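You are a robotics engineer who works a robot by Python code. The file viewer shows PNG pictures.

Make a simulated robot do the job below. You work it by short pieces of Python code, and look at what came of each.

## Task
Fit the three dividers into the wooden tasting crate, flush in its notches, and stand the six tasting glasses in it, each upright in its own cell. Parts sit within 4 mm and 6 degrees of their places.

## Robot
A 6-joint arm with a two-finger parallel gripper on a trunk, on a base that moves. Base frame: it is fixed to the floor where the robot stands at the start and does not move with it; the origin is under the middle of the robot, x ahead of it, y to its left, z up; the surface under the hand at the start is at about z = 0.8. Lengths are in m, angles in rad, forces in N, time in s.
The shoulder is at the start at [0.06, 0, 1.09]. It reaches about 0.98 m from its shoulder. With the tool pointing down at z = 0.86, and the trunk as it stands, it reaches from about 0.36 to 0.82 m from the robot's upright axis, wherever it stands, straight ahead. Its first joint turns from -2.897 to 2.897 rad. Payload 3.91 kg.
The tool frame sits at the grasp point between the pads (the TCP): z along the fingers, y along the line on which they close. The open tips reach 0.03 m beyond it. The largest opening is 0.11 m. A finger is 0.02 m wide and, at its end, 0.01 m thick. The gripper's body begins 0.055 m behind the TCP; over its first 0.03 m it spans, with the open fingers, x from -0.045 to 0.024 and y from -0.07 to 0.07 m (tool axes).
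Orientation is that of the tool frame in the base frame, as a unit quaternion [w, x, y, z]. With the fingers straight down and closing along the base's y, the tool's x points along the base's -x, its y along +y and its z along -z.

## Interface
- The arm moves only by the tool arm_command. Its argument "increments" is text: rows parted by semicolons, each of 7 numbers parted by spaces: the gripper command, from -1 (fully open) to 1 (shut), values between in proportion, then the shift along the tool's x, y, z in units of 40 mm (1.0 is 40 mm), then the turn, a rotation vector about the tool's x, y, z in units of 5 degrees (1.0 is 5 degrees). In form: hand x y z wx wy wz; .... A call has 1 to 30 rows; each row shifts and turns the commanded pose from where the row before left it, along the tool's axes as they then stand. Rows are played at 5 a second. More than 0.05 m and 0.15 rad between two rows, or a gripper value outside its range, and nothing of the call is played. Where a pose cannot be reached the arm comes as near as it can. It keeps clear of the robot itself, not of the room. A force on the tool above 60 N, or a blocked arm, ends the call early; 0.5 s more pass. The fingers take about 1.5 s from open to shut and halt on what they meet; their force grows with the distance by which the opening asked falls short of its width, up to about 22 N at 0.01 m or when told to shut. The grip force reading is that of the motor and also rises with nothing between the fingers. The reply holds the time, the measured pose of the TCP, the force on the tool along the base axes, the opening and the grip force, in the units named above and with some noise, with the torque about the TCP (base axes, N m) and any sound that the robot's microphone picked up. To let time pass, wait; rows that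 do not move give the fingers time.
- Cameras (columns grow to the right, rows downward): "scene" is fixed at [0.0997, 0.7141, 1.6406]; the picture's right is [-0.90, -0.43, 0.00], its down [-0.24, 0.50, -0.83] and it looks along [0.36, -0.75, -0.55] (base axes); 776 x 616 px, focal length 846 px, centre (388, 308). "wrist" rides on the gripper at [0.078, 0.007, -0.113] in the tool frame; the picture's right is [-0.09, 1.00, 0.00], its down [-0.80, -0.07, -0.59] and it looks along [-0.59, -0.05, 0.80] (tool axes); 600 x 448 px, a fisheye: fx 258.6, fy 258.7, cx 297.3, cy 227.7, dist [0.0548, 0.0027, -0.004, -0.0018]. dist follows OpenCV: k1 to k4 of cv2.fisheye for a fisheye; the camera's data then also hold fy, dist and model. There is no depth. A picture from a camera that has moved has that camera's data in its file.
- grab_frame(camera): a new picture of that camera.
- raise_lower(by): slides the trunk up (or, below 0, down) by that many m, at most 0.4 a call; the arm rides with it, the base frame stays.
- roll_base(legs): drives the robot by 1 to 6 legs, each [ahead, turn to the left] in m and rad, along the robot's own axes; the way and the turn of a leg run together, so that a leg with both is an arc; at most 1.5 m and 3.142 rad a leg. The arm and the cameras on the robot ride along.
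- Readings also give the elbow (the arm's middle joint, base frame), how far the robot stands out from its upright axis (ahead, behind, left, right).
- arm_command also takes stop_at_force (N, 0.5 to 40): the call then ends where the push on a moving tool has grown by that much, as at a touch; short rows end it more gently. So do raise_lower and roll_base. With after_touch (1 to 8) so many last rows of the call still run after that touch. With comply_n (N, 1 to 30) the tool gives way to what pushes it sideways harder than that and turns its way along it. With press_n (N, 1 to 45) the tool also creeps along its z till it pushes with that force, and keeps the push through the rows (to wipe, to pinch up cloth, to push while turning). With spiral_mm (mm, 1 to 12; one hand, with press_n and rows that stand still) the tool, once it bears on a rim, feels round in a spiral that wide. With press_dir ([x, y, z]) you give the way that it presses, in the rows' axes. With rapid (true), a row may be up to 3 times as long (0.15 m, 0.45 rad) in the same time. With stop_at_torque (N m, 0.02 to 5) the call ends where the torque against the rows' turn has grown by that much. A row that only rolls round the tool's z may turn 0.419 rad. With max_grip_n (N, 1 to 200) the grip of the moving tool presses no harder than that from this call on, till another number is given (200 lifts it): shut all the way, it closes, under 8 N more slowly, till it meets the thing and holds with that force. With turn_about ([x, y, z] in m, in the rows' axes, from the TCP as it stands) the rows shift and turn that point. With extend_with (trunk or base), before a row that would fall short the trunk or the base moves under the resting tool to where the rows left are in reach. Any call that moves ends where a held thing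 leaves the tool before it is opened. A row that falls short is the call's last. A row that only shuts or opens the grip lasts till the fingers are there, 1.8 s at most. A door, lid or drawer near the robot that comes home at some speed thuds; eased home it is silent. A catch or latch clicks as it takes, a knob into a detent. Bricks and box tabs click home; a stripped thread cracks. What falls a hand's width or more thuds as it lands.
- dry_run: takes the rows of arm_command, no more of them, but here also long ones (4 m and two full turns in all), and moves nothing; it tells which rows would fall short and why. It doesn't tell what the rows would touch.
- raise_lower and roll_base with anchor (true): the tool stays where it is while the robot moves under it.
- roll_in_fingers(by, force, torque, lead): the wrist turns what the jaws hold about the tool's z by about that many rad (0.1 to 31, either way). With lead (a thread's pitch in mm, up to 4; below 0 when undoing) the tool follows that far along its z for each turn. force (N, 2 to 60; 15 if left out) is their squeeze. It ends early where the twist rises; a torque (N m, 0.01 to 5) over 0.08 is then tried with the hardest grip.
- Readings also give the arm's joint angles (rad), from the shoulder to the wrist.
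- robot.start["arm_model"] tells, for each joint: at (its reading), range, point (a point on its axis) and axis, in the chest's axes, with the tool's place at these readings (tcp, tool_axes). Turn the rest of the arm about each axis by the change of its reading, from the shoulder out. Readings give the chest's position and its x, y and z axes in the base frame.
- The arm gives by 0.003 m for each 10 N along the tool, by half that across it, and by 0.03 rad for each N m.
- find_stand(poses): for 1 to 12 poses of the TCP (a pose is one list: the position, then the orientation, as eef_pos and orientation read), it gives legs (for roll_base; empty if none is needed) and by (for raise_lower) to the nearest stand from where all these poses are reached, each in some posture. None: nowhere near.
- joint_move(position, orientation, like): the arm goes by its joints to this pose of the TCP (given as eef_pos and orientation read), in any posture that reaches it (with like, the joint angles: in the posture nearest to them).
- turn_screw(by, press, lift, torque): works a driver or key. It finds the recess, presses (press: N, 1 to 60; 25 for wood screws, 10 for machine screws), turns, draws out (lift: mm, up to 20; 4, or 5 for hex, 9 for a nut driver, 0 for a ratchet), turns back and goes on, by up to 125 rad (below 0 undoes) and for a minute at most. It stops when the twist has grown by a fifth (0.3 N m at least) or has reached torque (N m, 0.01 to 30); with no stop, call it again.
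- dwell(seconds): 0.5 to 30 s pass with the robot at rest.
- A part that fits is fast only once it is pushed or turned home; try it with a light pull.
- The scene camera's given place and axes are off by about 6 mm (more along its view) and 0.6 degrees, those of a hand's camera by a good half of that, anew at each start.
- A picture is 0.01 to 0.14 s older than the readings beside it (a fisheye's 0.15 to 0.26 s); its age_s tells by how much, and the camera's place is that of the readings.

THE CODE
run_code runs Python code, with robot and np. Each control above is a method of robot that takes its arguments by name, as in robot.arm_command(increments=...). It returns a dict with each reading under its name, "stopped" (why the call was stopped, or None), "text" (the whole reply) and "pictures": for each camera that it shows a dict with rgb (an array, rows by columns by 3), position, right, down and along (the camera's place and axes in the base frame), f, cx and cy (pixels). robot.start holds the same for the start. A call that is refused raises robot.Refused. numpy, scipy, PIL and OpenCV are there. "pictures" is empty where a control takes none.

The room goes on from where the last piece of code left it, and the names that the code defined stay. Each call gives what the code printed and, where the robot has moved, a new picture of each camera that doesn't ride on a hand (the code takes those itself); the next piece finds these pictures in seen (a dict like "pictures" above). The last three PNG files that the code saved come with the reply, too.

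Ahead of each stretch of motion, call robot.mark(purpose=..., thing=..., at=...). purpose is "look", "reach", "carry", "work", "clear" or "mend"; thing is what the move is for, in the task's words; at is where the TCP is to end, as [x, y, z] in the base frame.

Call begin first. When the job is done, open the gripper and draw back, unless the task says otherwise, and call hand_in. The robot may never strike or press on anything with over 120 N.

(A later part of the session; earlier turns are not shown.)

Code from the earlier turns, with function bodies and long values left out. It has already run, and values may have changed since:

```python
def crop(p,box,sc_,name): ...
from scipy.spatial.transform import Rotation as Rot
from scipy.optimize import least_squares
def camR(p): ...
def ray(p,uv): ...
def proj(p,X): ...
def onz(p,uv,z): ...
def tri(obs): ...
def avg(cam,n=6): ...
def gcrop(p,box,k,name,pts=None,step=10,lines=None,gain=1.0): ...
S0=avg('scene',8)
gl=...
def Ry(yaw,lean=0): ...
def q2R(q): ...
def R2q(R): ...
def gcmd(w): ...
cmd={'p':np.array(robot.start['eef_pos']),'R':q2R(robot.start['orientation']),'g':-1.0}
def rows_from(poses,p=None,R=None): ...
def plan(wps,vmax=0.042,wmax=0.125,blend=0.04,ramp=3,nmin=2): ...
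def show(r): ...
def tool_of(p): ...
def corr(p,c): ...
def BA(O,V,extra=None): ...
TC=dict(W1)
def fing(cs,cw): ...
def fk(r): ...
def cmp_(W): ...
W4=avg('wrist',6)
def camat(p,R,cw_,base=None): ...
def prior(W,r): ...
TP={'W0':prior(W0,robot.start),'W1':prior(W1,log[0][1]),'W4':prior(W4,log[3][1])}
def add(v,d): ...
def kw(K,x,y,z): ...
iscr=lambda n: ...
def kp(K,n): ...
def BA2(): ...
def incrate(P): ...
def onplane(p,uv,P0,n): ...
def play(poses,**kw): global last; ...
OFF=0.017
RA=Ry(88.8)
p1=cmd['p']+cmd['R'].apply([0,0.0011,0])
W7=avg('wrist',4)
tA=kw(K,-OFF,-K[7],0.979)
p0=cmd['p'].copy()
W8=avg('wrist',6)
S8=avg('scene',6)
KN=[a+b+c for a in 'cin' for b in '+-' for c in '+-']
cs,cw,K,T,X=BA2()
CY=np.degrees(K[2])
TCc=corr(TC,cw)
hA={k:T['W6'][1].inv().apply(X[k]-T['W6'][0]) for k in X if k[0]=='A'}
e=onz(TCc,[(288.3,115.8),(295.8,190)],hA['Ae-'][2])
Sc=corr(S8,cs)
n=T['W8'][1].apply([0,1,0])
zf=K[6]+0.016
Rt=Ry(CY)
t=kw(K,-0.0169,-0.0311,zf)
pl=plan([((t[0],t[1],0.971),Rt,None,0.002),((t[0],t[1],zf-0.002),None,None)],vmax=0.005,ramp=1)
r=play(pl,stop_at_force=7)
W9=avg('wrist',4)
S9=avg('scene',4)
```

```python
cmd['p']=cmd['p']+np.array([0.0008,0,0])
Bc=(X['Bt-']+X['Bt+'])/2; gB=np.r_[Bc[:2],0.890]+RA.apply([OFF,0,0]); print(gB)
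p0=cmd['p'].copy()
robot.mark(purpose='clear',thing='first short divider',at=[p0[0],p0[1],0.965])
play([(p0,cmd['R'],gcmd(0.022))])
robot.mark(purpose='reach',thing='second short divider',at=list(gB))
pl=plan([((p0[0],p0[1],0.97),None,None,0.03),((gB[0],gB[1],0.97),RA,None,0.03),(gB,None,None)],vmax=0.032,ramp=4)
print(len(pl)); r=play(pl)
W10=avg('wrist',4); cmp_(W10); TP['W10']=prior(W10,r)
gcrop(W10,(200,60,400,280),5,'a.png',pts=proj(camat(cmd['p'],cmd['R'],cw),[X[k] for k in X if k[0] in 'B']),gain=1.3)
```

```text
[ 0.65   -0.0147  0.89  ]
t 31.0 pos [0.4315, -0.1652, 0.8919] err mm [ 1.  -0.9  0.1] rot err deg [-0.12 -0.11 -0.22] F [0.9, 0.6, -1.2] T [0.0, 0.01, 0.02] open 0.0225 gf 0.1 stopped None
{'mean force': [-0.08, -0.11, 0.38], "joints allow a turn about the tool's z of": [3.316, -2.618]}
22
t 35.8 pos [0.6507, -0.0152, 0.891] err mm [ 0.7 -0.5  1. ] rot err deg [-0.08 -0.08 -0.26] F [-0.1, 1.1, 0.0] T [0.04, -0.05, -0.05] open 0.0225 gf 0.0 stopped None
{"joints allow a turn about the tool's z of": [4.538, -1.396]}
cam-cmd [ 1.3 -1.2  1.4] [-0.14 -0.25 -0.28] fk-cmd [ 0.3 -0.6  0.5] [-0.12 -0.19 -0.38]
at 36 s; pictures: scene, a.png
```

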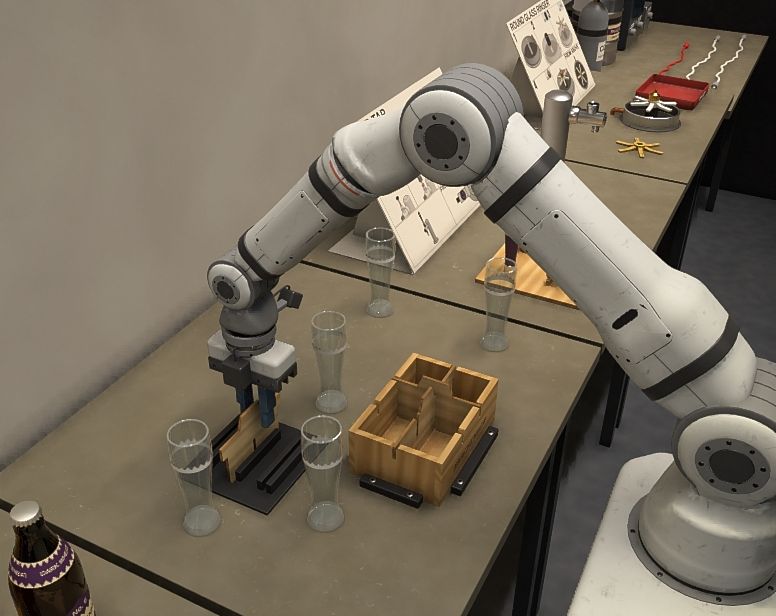

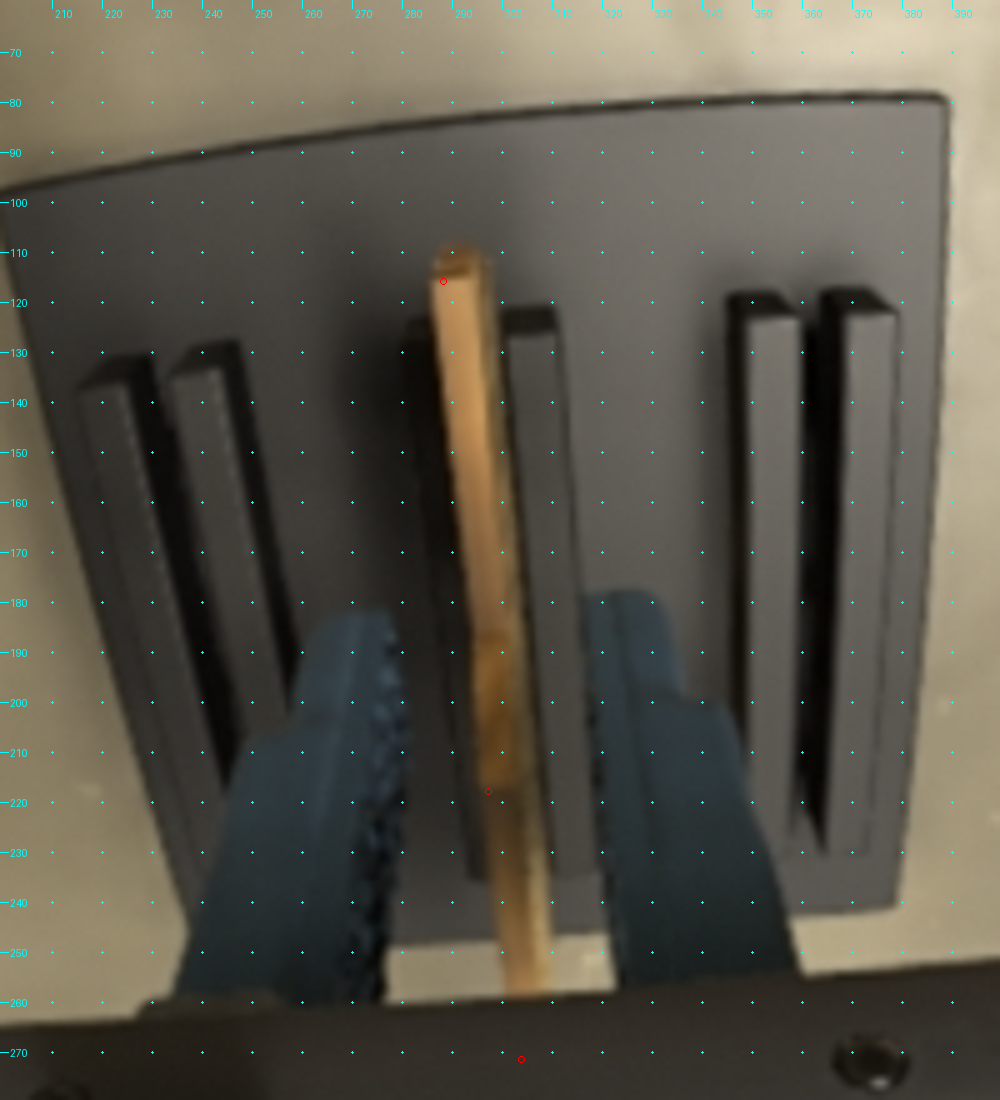

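```python
p1=cmd['p']+cmd['R'].apply([0,0.0006,0])
r=play([(p1,cmd['R'],gcmd(0.015)),(p1,cmd['R'],1.0)])
assert 0.002<r['opening']<0.006
tB=kw(K,-OFF+0.0005,K[7],0.980)
robot.mark(purpose='carry',thing='second short divider',at=[tB[0],tB[1],0.893])
p0=cmd['p'].copy()
pl=plan([(p0+[0,0,0.06],None,None,0),((p0[0],p0[1],1.075),None,None,0.045),((tB[0],tB[1],1.075),Ry(CY),None,0.05),(tB,None,None)],vmax=0.04,ramp=4)
print(len(pl)); r=play(pl)
W11=avg('wrist',6); S11=avg('scene',6); cmp_(W11); P11=prior(W11,r)
gcrop(W11,(120,60,400,260),5,'b.png'); gcrop(S11,(335,280,515,520),5,'c.png')
print(dict(zip(KN,np.round(proj(camat(*P11,cw),[kp(K,n) for n in KN]),1).tolist())))
```

```text
t 36.8 pos [0.6496, -0.0139, 0.8916] err mm [0.2 0.8 1.6] rot err deg [-0.08 -0.08 -0.26] F [-0.4, 0.1, 0.2] T [0.02, 0.04, -0.01] open 0.0038 gf 21.9 stopped None
{"joints allow a turn about the tool's z of": [4.538, -1.396]}
24
t 42.0 pos [0.4334, -0.1027, 0.98] err mm [ 1.9 -0.5  0. ] rot err deg [-0.   -0.11  0.12] F [0.0, -0.6, -1.2] T [0.01, 0.04, 0.04] open 0.0035 gf 21.7 stopped None
{"joints allow a turn about the tool's z of": [3.142, -2.793]}
cam-cmd [ 1.9  0.8 -0.5] [-0.22 -0.25  0.23] fk-cmd [ 1.3 -0.5 -0.8] [-0.11 -0.16  0.04]
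{'c++': [369.9, 223.1], 'c+-': [191.1, 235.8], 'c-+': [376.4, 86.8], 'c--': [149.0, 116.3], 'i++': [361.7, 216.4], 'i+-': [195.9, 228.6], 'i-+': [365.2, 98.2], 'i--': [160.4, 124.0], 'n++': [305.2, 224.1], 'n+-': [247.6, 228.2], 'n-+': [292.8, 96.8], 'n--': [219.7, 106.5]}
at 42 s; pictures: scene, b.png, c.png
```

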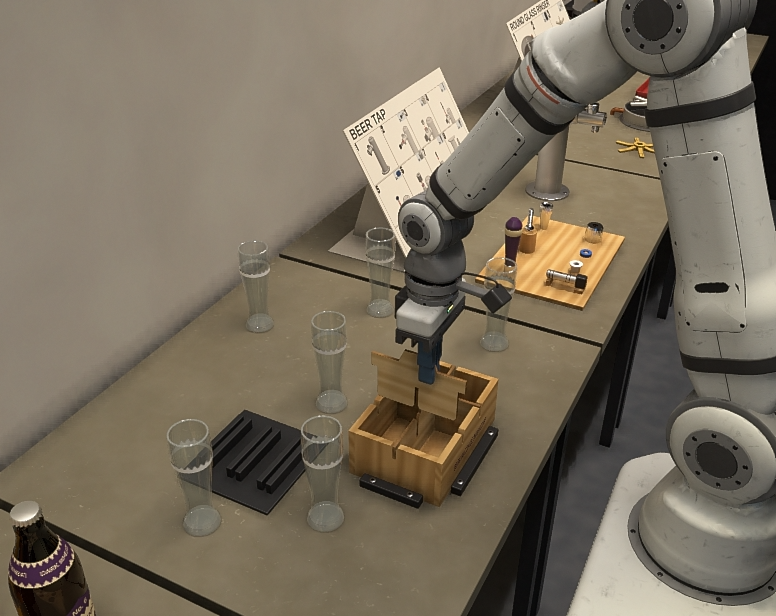

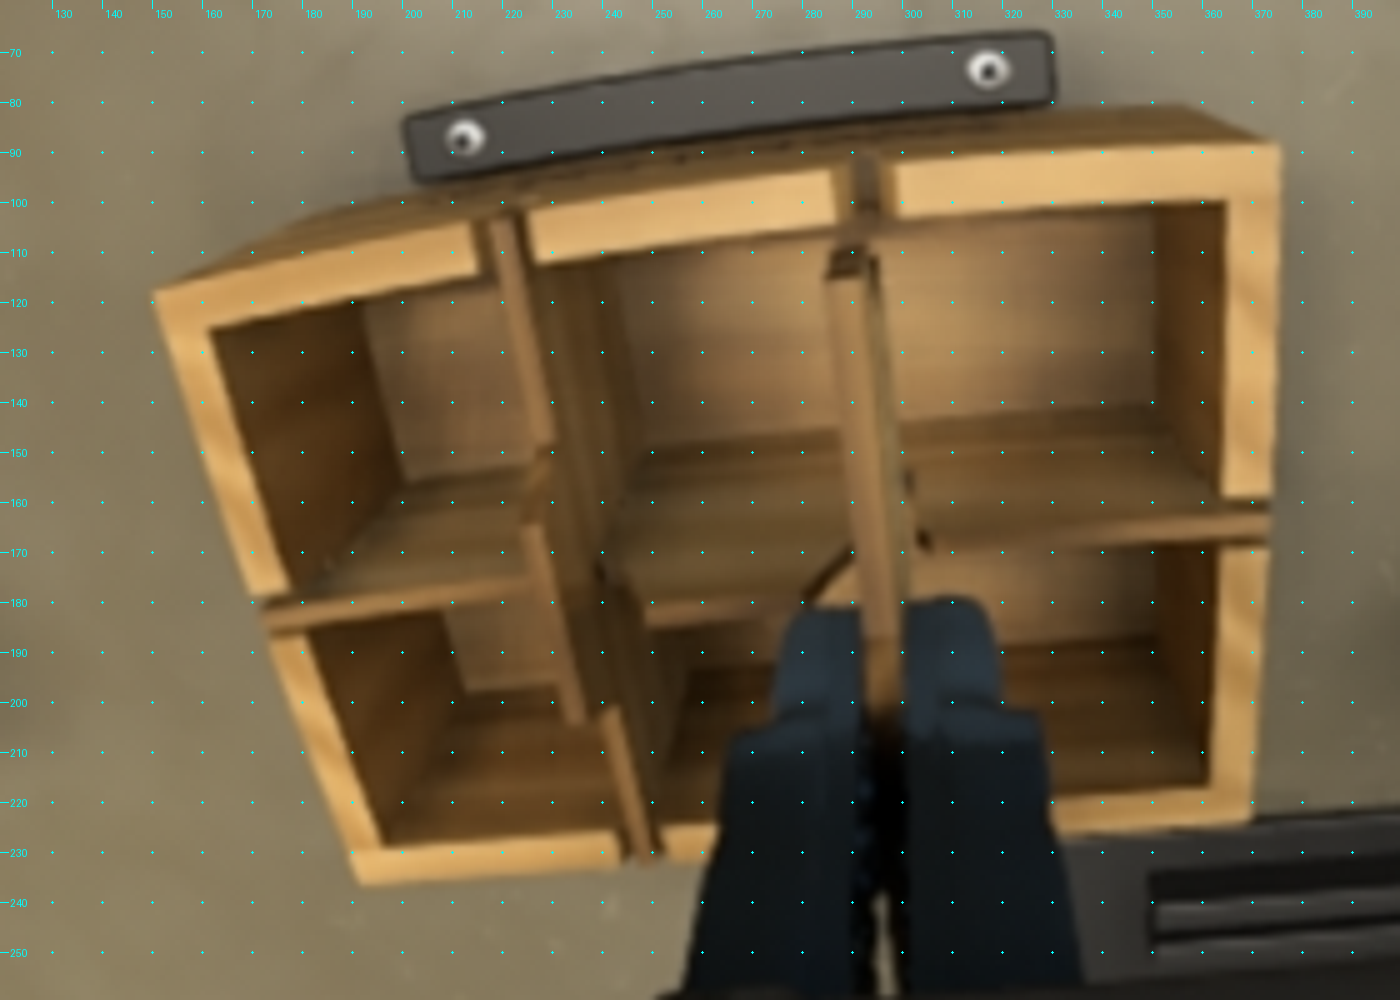

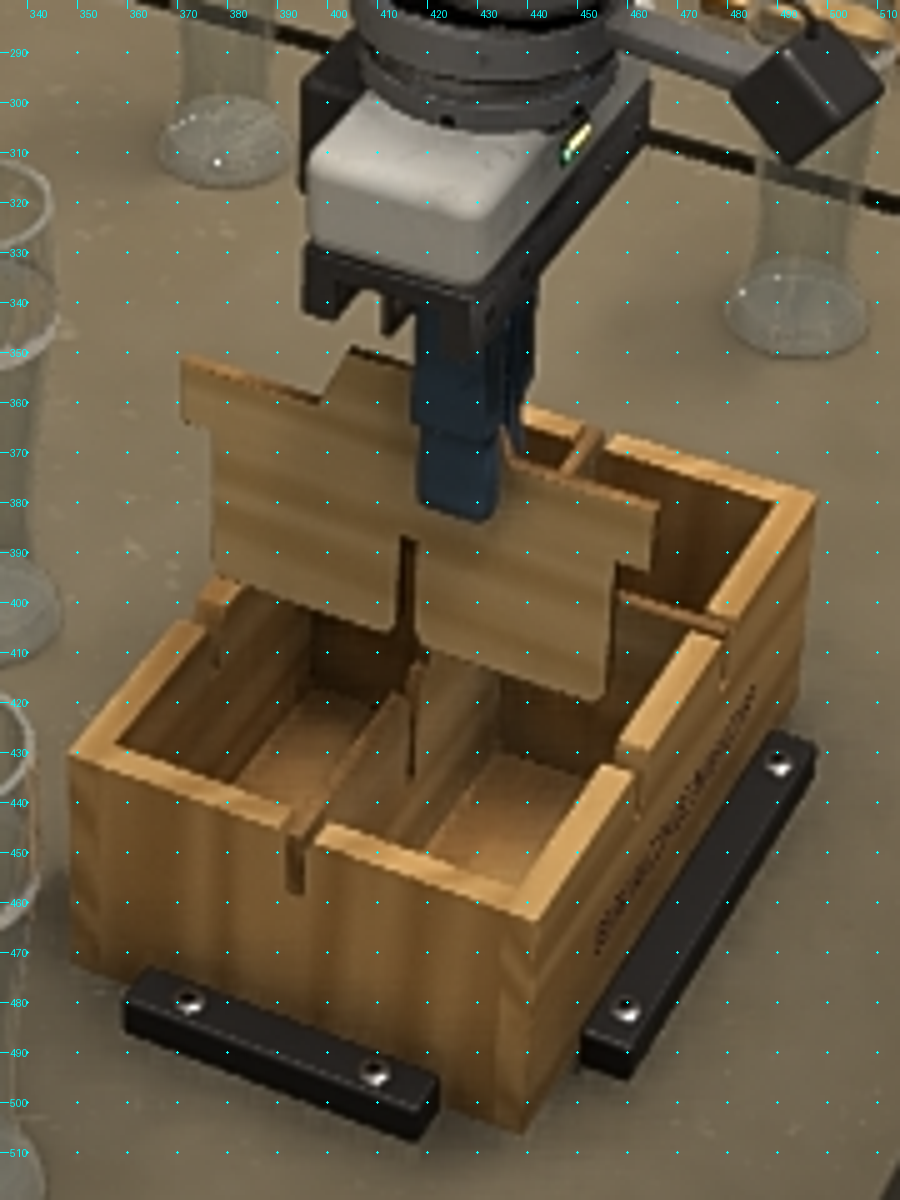

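```python
def pnp(obs,P,K):
    ns=list(obs)
    def res(x):
        c=camat(P[0]+x[:3],Rot.from_rotvec(x[3:])*P[1],cw)
        return np.r_[((proj(c,[kp(K,n) for n in ns])-[obs[n] for n in ns])/0.4).ravel(),x[:3]/0.001,x[3:]/0.003]
    s=least_squares(res,np.zeros(6),x_scale=0.001); print('pnp',s.x,'rms',s.fun[:-6].std()*0.4)
    return P[0]+s.x[:3],Rot.from_rotvec(s.x[3:])*P[1]
K0=K.copy(); K=K.copy(); K[0]+=0.0007; K[2]-=0.001
T11=pnp({'c--':(150,117.8),'c-+':(375.7,88.3),'c++':(370,223.8),'c+-':(191.3,236.6),'i--':(161.2,125.3),'i-+':(364.8,99.6),'i++':(361.5,216.8),'i+-':(196,229),'n-+':(292.7,98.3),'n--':(220.2,107.9)},P11,K)
e=onz(TCc,[(288.3,115),(295.8,187)],0.017); print('ear in tool',e,'crate',incrate(T11[0]+T11[1].apply(e)))
print('tool in crate',incrate(T11[0]),np.degrees((T11[1]*Ry(CY).inv()).as_rotvec()))
Sc=corr(S11,cs); n=T11[1].apply([0,1,0])
print(incrate(onplane(Sc,[(370.5,351.8),(465.3,382),(416.1,386.8),(376.7,365.8),(457.2,392)],T11[0]+0.002*n,n)))
print('scene crate',incrate(onz(Sc,[(348,430.2),(441.3,463.8),(497.9,378.3)],K[6])))
print('long',incrate(onz(camat(*T11,cw),[(173,183.5),(373.5,164),(335,166),(210,178.3),(305.7,168.3)],K[6])))
```

```text
pnp [-0.0004  0.0001  0.0007  0.0003  0.0015 -0.0015] rms 0.19808607249266513
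ear in tool [[ 0.0527  0.0001  0.017 ]
 [ 0.011  -0.0003  0.017 ]] crate [[-0.0685  0.0312  0.0881]
 [-0.0268  0.031   0.0881]]
tool in crate [[-0.0158  0.0313  0.1052]] [-0.0902 -0.0964  0.0862]
[[ 0.0697  0.0335  0.0865]
 [-0.0683  0.0331  0.0856]
 [ 0.0008  0.0333  0.0521]
 [ 0.0603  0.0334  0.0663]
 [-0.0581  0.0331  0.0654]]
scene crate [[ 0.0684  0.1002  0.    ]
 [-0.0688  0.1004  0.    ]
 [-0.0686 -0.0998  0.    ]]
long [[ 0.0006 -0.0981  0.    ]
 [ 0.0002  0.1     0.    ]
 [ 0.0001  0.0636  0.    ]
 [ 0.0004 -0.0565  0.    ]
 [ 0.0003  0.0364  0.    ]]
at 42 s; pictures: none, as the robot has not moved
```

```python
cmd['p'],cmd['R']=T11; CY=np.degrees(K[2])
zf=K[6]+0.017; Rt=Ry(CY)
t=kw(K,-0.0169,0.0312,zf)
robot.mark(purpose='carry',thing='second short divider',at=list(t))
pl=plan([((t[0],t[1],0.971),Rt,None,0.002),((t[0],t[1],zf-0.002),None,None)],vmax=0.005,ramp=1)
print(len(pl)); r=play(pl,stop_at_force=7)
W12=avg('wrist',4); S12=avg('scene',4); cmp_(W12)
gcrop(W12,(70,60,430,280),3.5,'a.png'); gcrop(S12,(335,340,515,520),6,'b.png'); print(zf)
```

```text
19
t 46.5 pos [0.431, -0.1031, 0.8937] err mm [-0.8 -1.1  3.4] rot err deg [ 0.    0.   -0.28] F [-0.4, 0.0, 1.0] T [-0.01, 0.07, 0.04] open 0.0035 gf 22.0 stopped stopped in row 19: the force on the tool changed by as much as was asked; the commanded pose now lies on the row's line, as far along as the tool got
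{"joints allow a turn about the tool's z of": [3.142, -2.793], 'stopped in row 19': "the force on the tool changed by as much as was asked; the commanded pose now lies on the row's line, as far along as the tool got"}
cam-cmd [-0.6 -0.2 -0.3] [-0.13 -0.12 -0.3 ] fk-cmd [-1.1 -0.1 -0.4] [-0.12 -0.05 -0.24]
0.8923193354328648
at 46 s; pictures: scene, a.png, b.png
```

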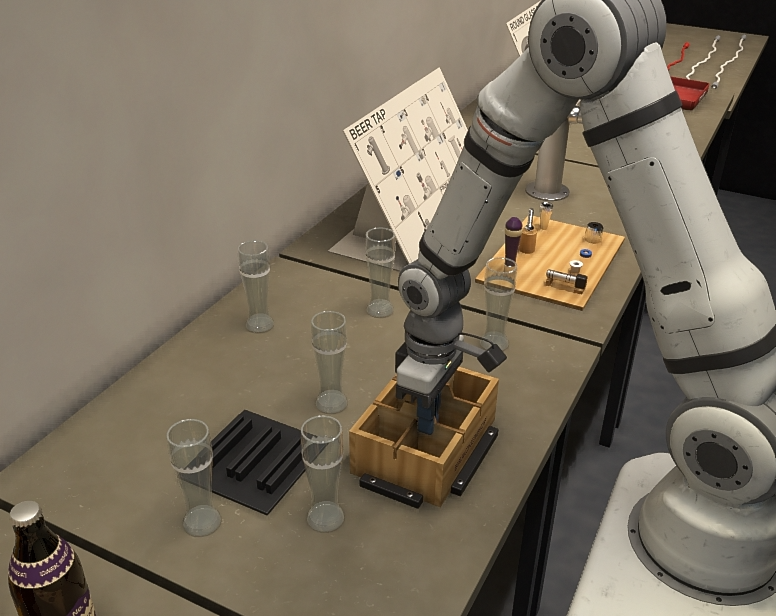

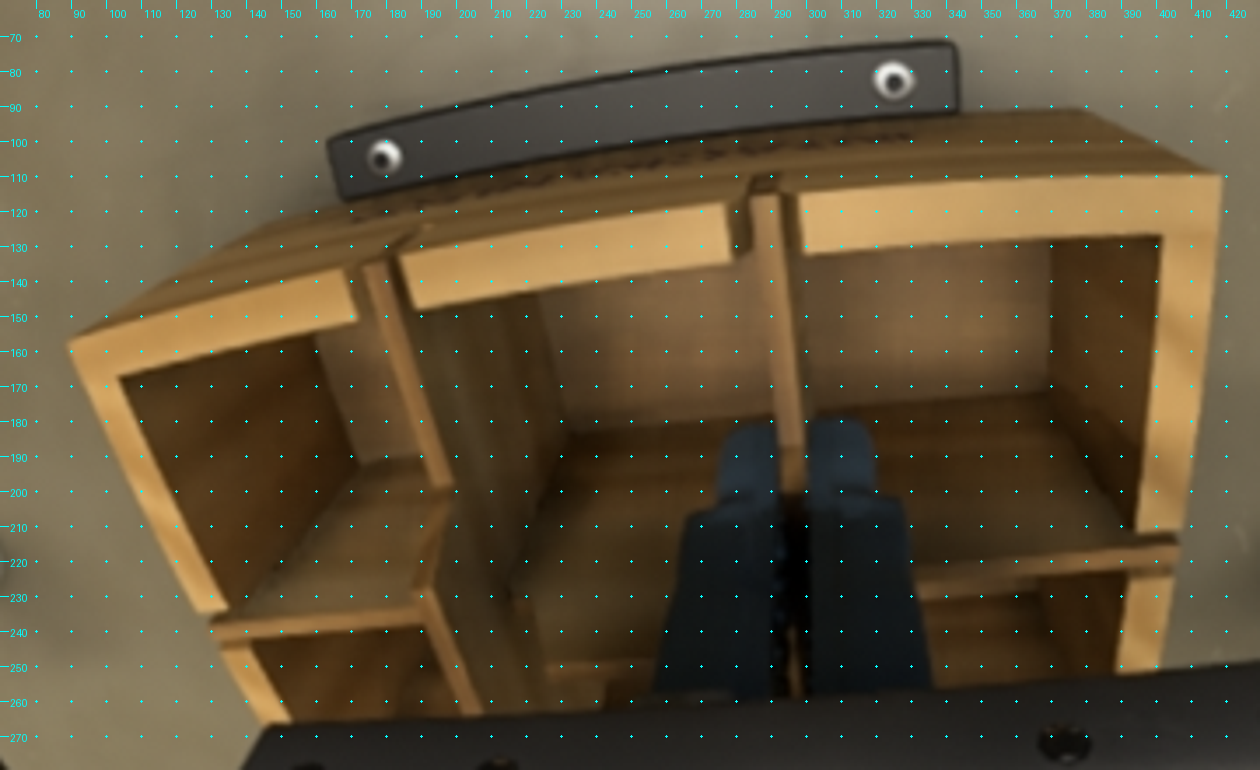

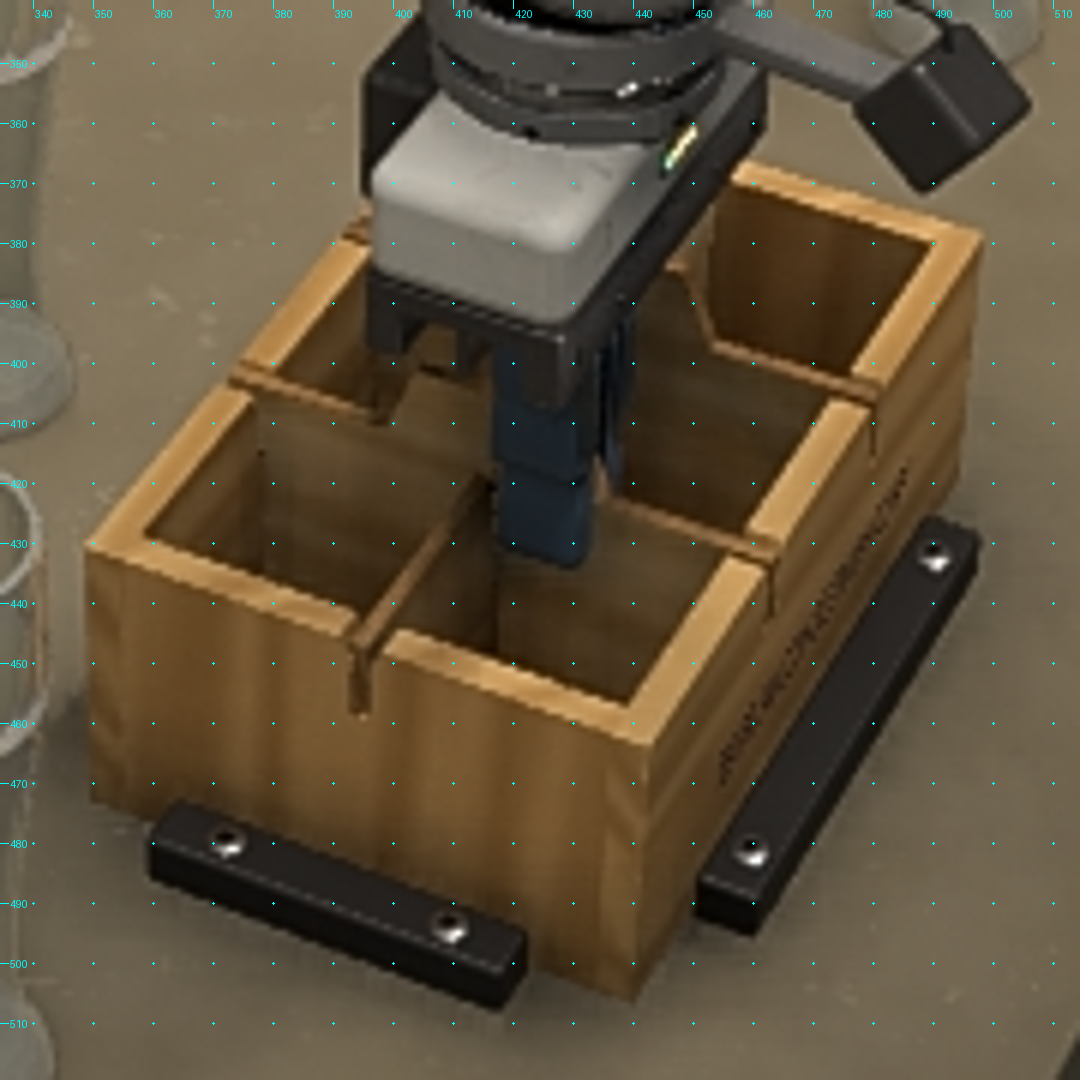

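```python
K=K0.copy(); CY=np.degrees(K[2])
Sc=corr(S0,cs); G={}
print({k:X[k] for k in X if k[0]=='G'})
ZR=0.9513
for k,(b,rr,wb,wr) in gl.items():
    a=onz(Sc,b,0.8012)[0]; c=onz(Sc,rr,ZR)[0]; G[k]=(a[:2]+c[:2])/2; print(k,a,c)
print('sign',onz(Sc,[(413,273),(494,191),(328,250)],0.798))
def circ(c,z,rad,n=60): t=np.linspace(0,2*np.pi,n); return np.stack([c[0]+rad*np.cos(t),c[1]+rad*np.sin(t),np.full(n,z)],1)
prof=[(ZR,0.0228),(0.914,0.0245),(0.799,0.024)]
c4=camat(*T['W4'],cw)
gcrop(W4,(40,100,200,240),7,'a.png',lines=[proj(c4,circ(X['G4r'],z,rad)) for z,rad in prof])
gcrop(S0,(150,400,360,545),6,'b.png',lines=[proj(Sc,circ(G[g],z,rad)) for z,rad in prof for g in('G5','G6')])
print('scene crate',incrate(onz(Sc,[(348.6,430.7),(442.2,463.8),(498.5,378.5)],K[6])))
```

```text
{'G5r': array([0.5068, 0.0517, 0.9513]), 'G5b': array([0.5073, 0.0522, 0.8009]), 'G6r': array([0.6472, 0.1297, 0.952 ]), 'G1b': array([ 0.4454, -0.4185,  0.8   ]), 'G2b': array([ 0.665 , -0.4233,  0.8018]), 'G4b': array([ 0.6138, -0.155 ,  0.8016]), 'G4r': array([ 0.6144, -0.1558,  0.9513])}
G1 [ 0.4453 -0.417   0.8012] [ 0.4453 -0.418   0.9513]
G2 [ 0.6644 -0.4232  0.8012] [ 0.6649 -0.4235  0.9513]
G3 [ 0.8314 -0.2869  0.8012] [ 0.8309 -0.2864  0.9513]
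G4 [ 0.6143 -0.1554  0.8012] [ 0.6145 -0.1559  0.9513]
G5 [0.5072 0.0527 0.8012] [0.5066 0.0521 0.9513]
G6 [0.6474 0.13   0.8012] [0.6478 0.1291 0.9513]
sign [[ 0.6643 -0.5664  0.798 ]
 [ 0.651  -0.983   0.798 ]
 [ 0.8549 -0.5715  0.798 ]]
scene crate [[ 0.068   0.1006  0.    ]
 [-0.0691  0.1     0.    ]
 [-0.0689 -0.0997  0.    ]]
at 46 s; pictures: a.png, b.png
```

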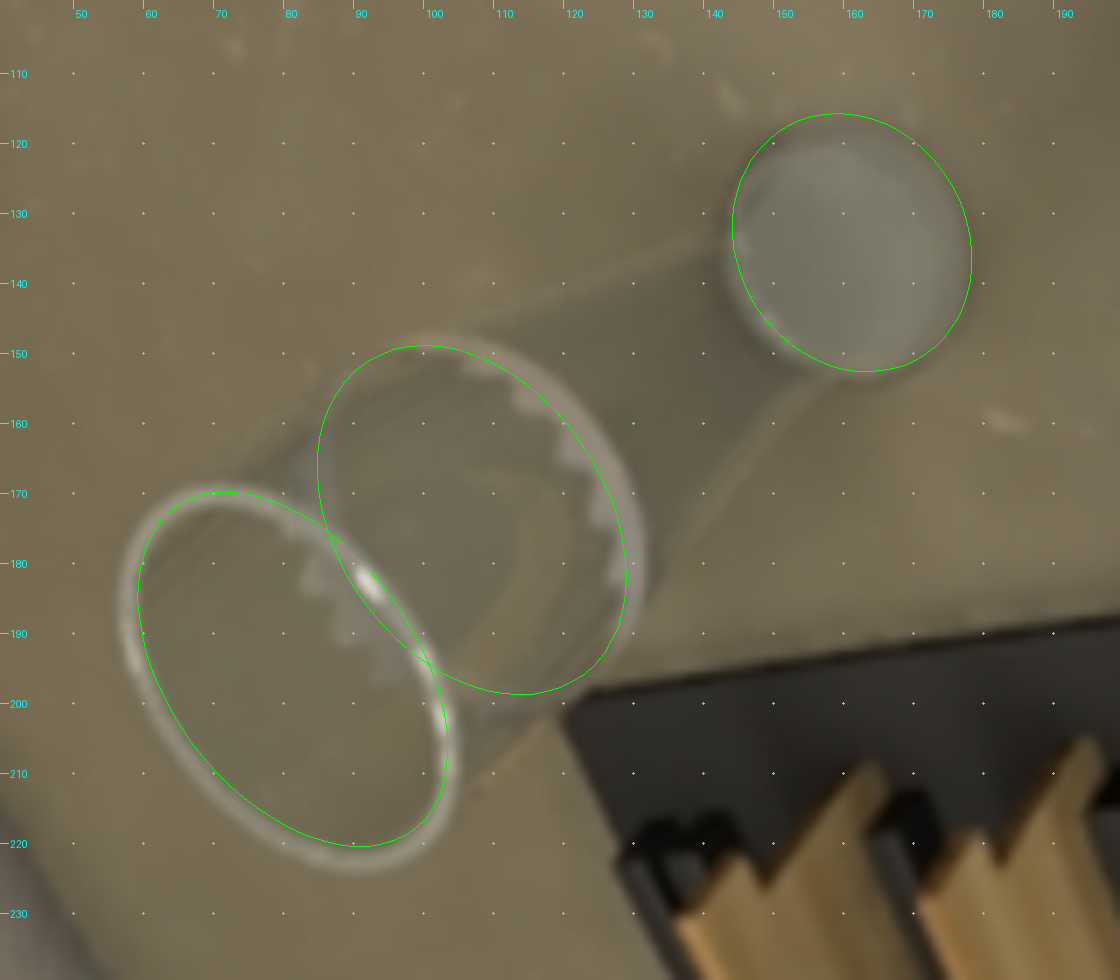

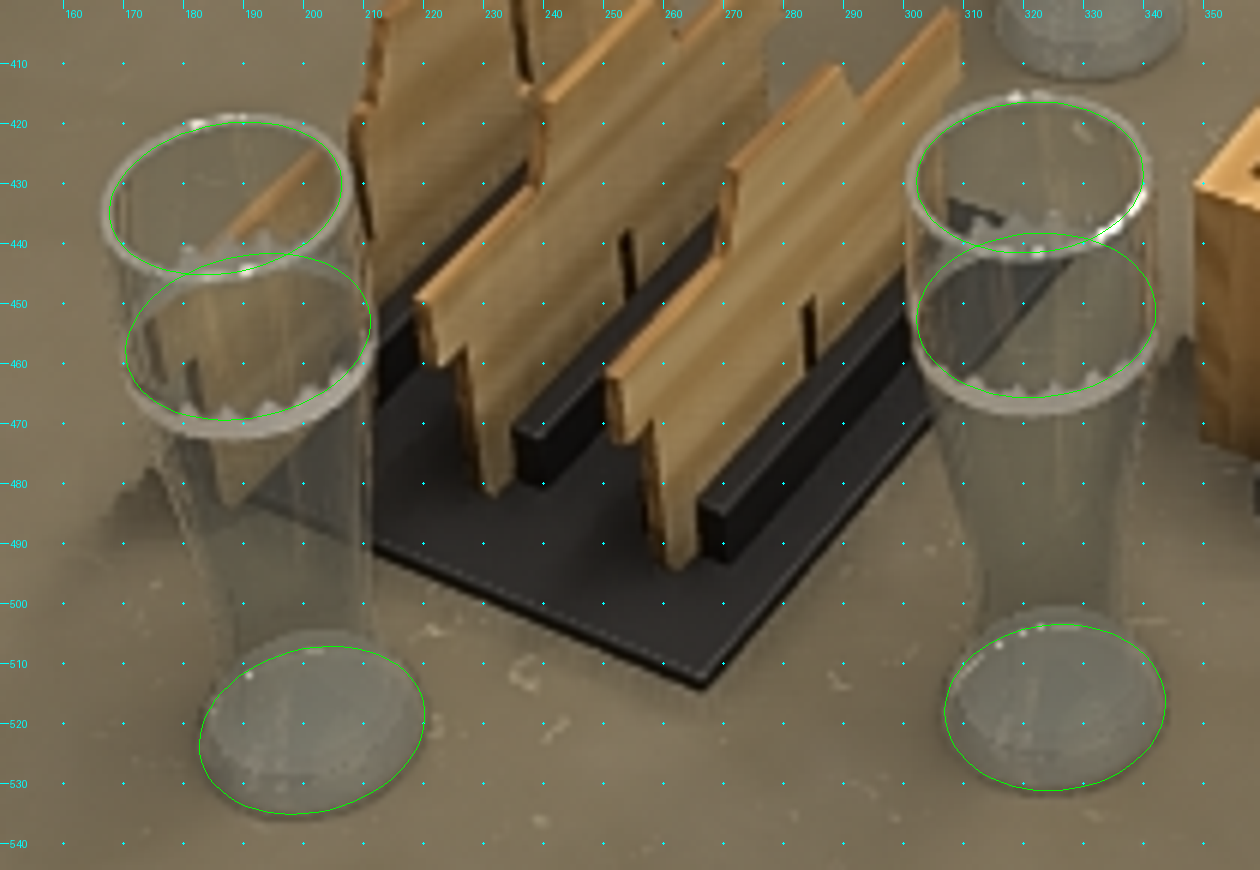

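```python
ZG=0.937
cmd['p']=cmd['p']+np.array([-0.0004,0,-0.0003]); cmd['R']=Rot.from_rotvec(np.radians([-0.08,-0.08,-0.1]))*cmd['R']
p0=cmd['p'].copy()
robot.mark(purpose='clear',thing='second short divider',at=[p0[0],p0[1],0.94])
play([(p0,cmd['R'],gcmd(0.022))])
g=G['G4']
robot.mark(purpose='reach',thing='first tasting glass',at=[g[0],g[1],ZG])
pl=plan([((p0[0],p0[1],0.945),None,None,0),((p0[0],p0[1],1.015),None,gcmd(0.05),0.05),((g[0],g[1],1.015),Ry(CY),gcmd(0.08),0.03),((g[0],g[1],ZG),None,None)],vmax=0.03,ramp=4)
print(len(pl)); r=play(pl)
W13=avg('wrist',4); S13=avg('scene',4); cmp_(W13)
prof=[(ZR,0.0238),(0.912,0.0253),(0.799,0.024)]
c=camat(cmd['p'],cmd['R'],cw)
gcrop(W13,(180,90,420,280),5,'a.png',lines=[proj(c,circ(g,z,rad)) for z,rad in prof]); gcrop(S13,(335,340,515,520),6,'b.png')
```

```text
t 47.0 pos [0.4312, -0.103, 0.8935] err mm [-0.2 -1.   0.5] rot err deg [ 0.08  0.08 -0.18] F [0.0, -0.4, -0.8] T [-0.01, -0.02, -0.01] open 0.0225 gf 0.1 stopped None
{'mean force': [0.43, -0.02, 0.28], "joints allow a turn about the tool's z of": [3.142, -2.793]}
17
t 50.9 pos [0.6147, -0.1541, 0.9375] err mm [0.3 1.6 0.5] rot err deg [ 0.23  0.11 -0.22] F [0.1, 0.7, -0.1] T [0.02, 0.0, 0.05] open 0.0811 gf 0.0 stopped None
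{"joints allow a turn about the tool's z of": [3.142, -2.618]}
cam-cmd [ 0.8  1.5 -0.1] [ 0.08  0.11 -0.28] fk-cmd [-0.1  0.7 -1.1] [ 0.16  0.11 -0.34]
at 51 s; pictures: scene, a.png, b.png
```

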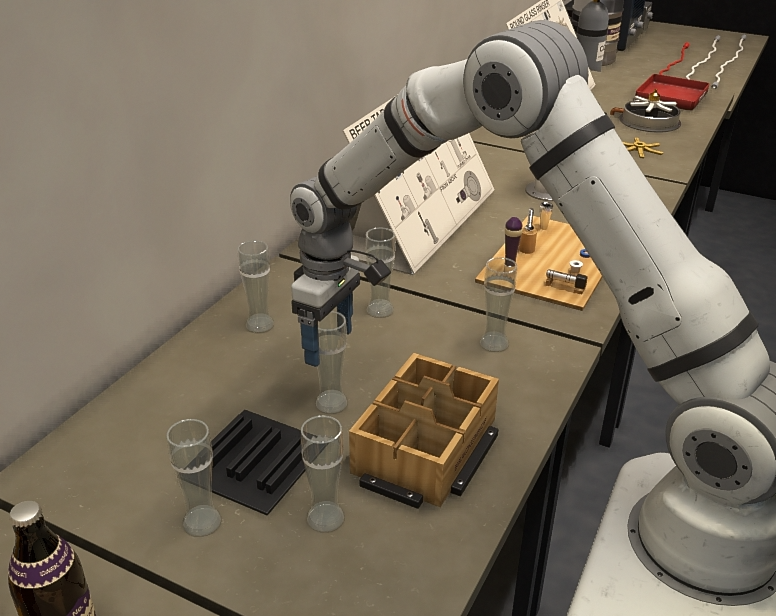

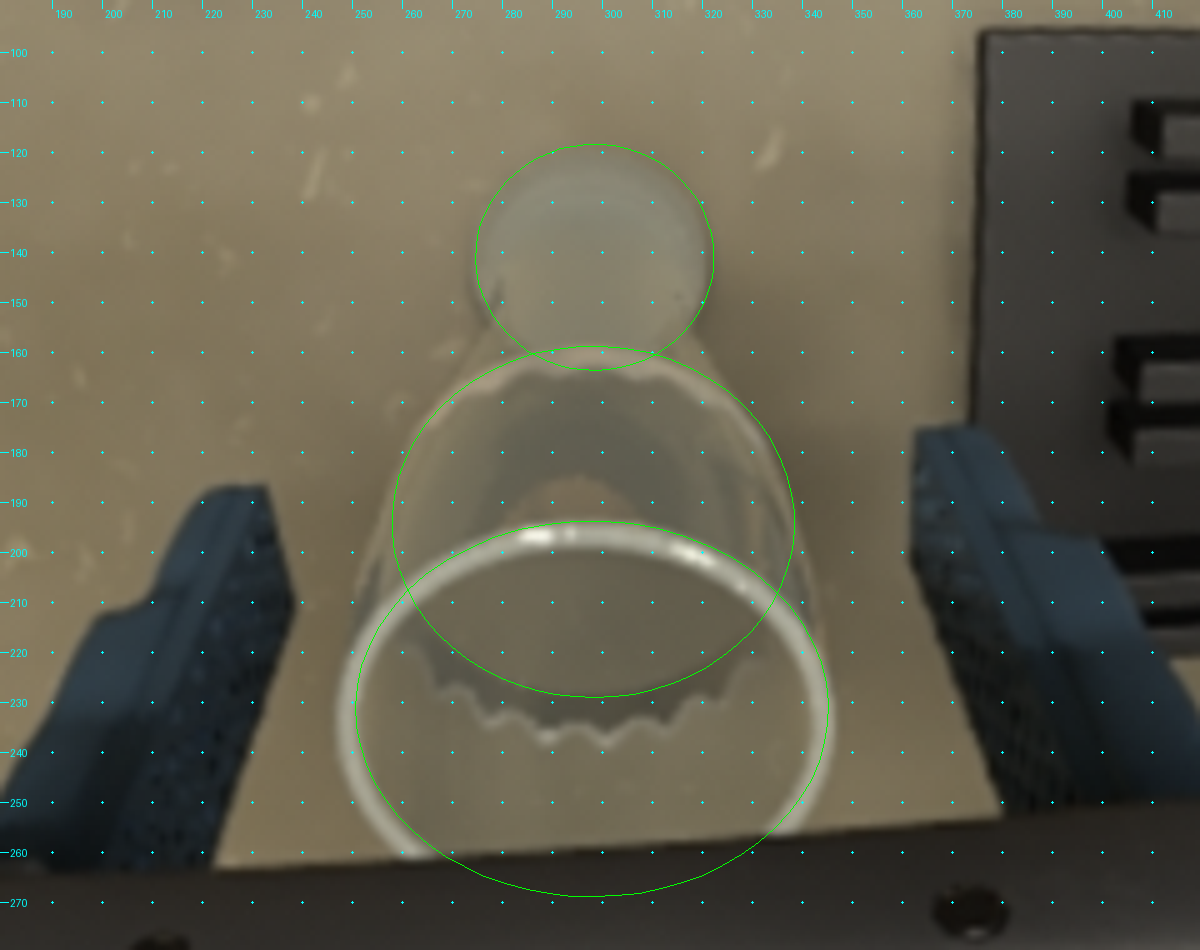

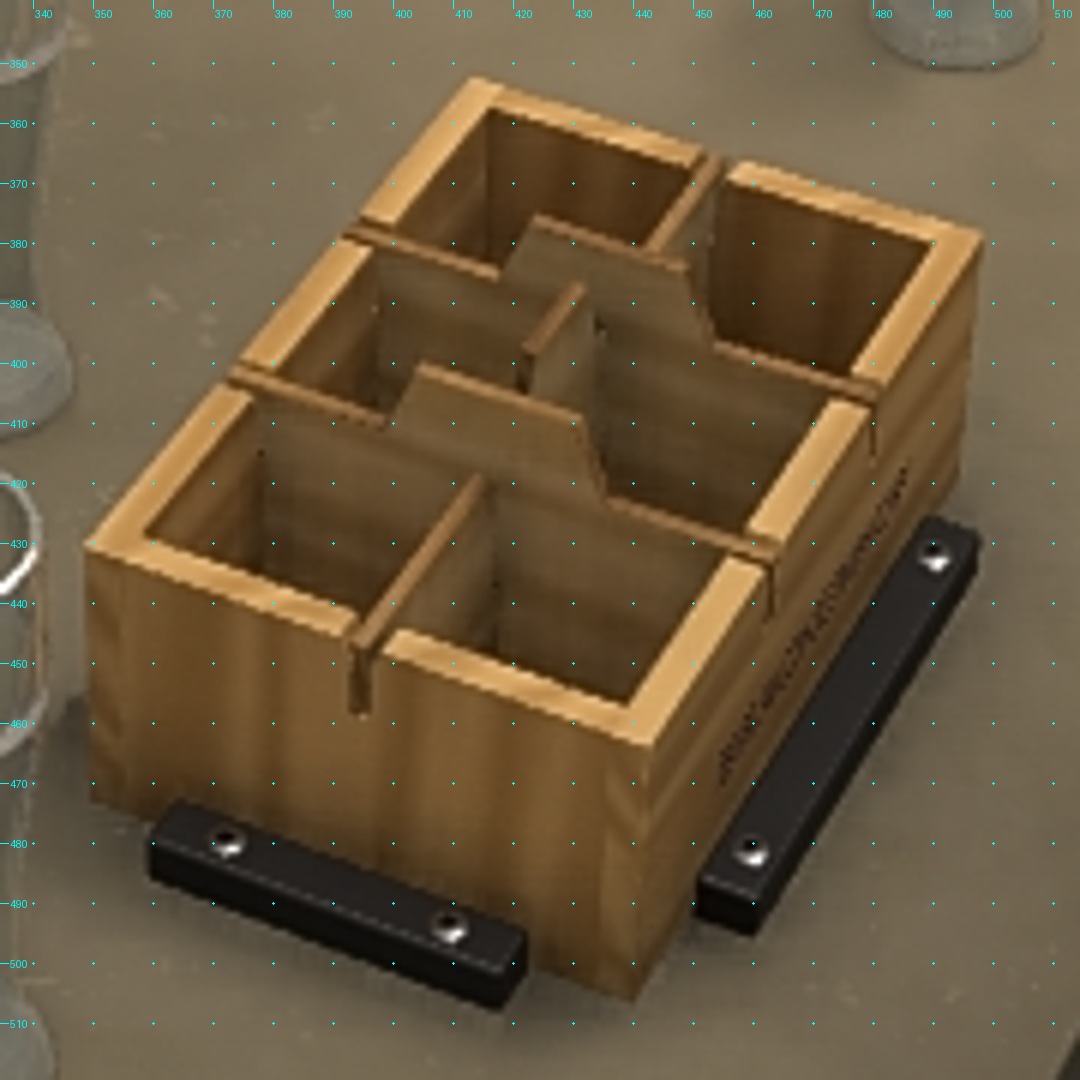

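```python
from scipy.ndimage import map_coordinates, gaussian_filter
from scipy.optimize import minimize
def rimfit(W,cam,c0,z,rad=0.0238,search=0.006,vmax=250,freez=False):
    im=np.asarray(W['rgb'],float)[:,:,2]; im=np.minimum(im,185); s=1.2 if 'dist' in W else 0.6; im=gaussian_filter(im,s)
    dr=0.0028
    def sc(c,z):
        v=[];
        for rr in(rad,rad-dr,rad+dr):
            uv=proj(cam,circ(c,z,rr,120)); v.append(map_coordinates(im,[uv[:,1],uv[:,0]],order=1))
            if rr==rad: ok=(uv[:,1]<vmax) if 'dist' in W else np.ones(120,bool)
        return np.mean((v[0]-(v[1]+v[2])/2)[ok])
    gs=np.arange(-search,search+1e-6,0.00075); b=max(((sc(np.array(c0[:2])+[a,b],z),a,b) for a in gs for b in gs))
    if freez:
        o=minimize(lambda x:-sc(np.array(c0[:2])+x[:2]*1e-3,z+x[2]*1e-3),[b[1]*1e3,b[2]*1e3,0],method='Powell'); return np.array(c0[:2])+o.x[:2]*1e-3,z+o.x[2]*1e-3,-o.fun
    o=minimize(lambda x:-sc(np.array(c0[:2])+x*1e-3,z),[b[1]*1e3,b[2]*1e3],method='Nelder-Mead',options={'initial_simplex':np.array([b[1],b[2]])*1e3+np.array([[0,0],[.4,0],[0,.4]])}); return np.array(c0[:2])+o.x*1e-3,z,-o.fun
print(g,rimfit(W13,c,g,ZR),rimfit(W13,c,g,ZR,freez=True))
cmd['p']=cmd['p']+np.array([0,0.0008,0]); cmd['R']=Rot.from_rotvec(np.radians([0.1,0.08,-0.2]))*cmd['R']
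p1=np.array([g[0]+0.0005,g[1],ZG])
r=play([(p1,Ry(CY),gcmd(0.068)),(p1,Ry(CY),1.0)],max_grip_n=12)
W14=avg('wrist',4); c=camat(cmd['p'],cmd['R'],cw); print(rimfit(W14,c,g,ZR))
gcrop(W14,(180,90,420,280),5,'a.png',lines=[proj(c,circ(p1,z,rad)) for z,rad in prof])
assert 0.046<r['opening']<0.055
def cell(i,j,z): return kw(K,0.0308*i,0.0619*j,z)
t=cell(-1,0,1.046)
robot.mark(purpose='carry',thing='first tasting glass',at=[t[0],t[1],ZG+0.008])
p0=cmd['p'].copy()
pl=plan([((p0[0],p0[1],1.075),None,None,0.06),((t[0],t[1],1.075),Ry(CY),None,0.027),(t,None,None)],vmax=0.032,ramp=4)
print(len(pl)); r=play(pl)
def hoverpics(dz,box=(335,230,515,520)):
    global Wh,Sh,Ph
    Wh=avg('wrist',6); Sh=avg('scene',6); cmp_(Wh); Ph=prior(Wh,last)
    c=camat(cmd['p'],cmd['R'],cw); Sc=corr(Sh,cs)
    ax=cmd['p']+cmd['R'].apply([0,0,0.012])
    seg=lambda a,b:np.linspace(a,b,20)
    Ls=[seg(kp(K,a),kp(K,b)) for a,b in(('i--','i-+'),('i-+','i++'),('i++','i+-'),('i+-','i--'))]
    Ls+=[circ(ax,z+dz,rad) for z,rad in prof]
    gcrop(Wh,(160,60,440,280),4.5,'b.png',lines=[proj(c,L) for L in Ls]); gcrop(Sh,box,4,'c.png',lines=[proj(Sc,L) for L in Ls])
    print('rim off wrist',(rimfit(Wh,c,ax,ZR+dz)[0]-ax[:2])*1e3)
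hoverpics(1.046-ZG)
```

```text
[ 0.6144 -0.1557] (array([ 0.6157, -0.1564]), 0.9513, np.float64(58.73563451417049)) (array([ 0.6151, -0.1565]), np.float64(0.9523507344446307), np.float64(59.765413618803905))
t 53.1 pos [0.6146, -0.1554, 0.9368] err mm [-0.3  0.3 -0.2] rot err deg [0.23 0.11 0.12] F [-0.5, 0.3, -0.7] T [0.04, 0.03, -0.02] open 0.0515 gf 10.8 stopped None
{"joints allow a turn about the tool's z of": [3.142, -2.618]}
(array([ 0.6154, -0.1561]), 0.9513, np.float64(65.50802953832809))
16
t 56.8 pos [0.4167, -0.1336, 1.0457] err mm [ 0.2 -0.7 -0.3] rot err deg [ 0.11 -0.    0.24] F [-0.2, 0.5, -0.9] T [-0.01, -0.01, -0.01] open 0.0515 gf 11.3 stopped None
{"joints allow a turn about the tool's z of": [3.316, -2.618]}
cam-cmd [ 1.7 -0.2  0.1] [ 0.1  -0.18  0.2 ] fk-cmd [ 0.2 -0.4 -1.2] [ 0.1  -0.07  0.12]
rim off wrist [ 0.4622 -0.4594]
at 57 s; pictures: scene, a.png, b.png, c.png
```

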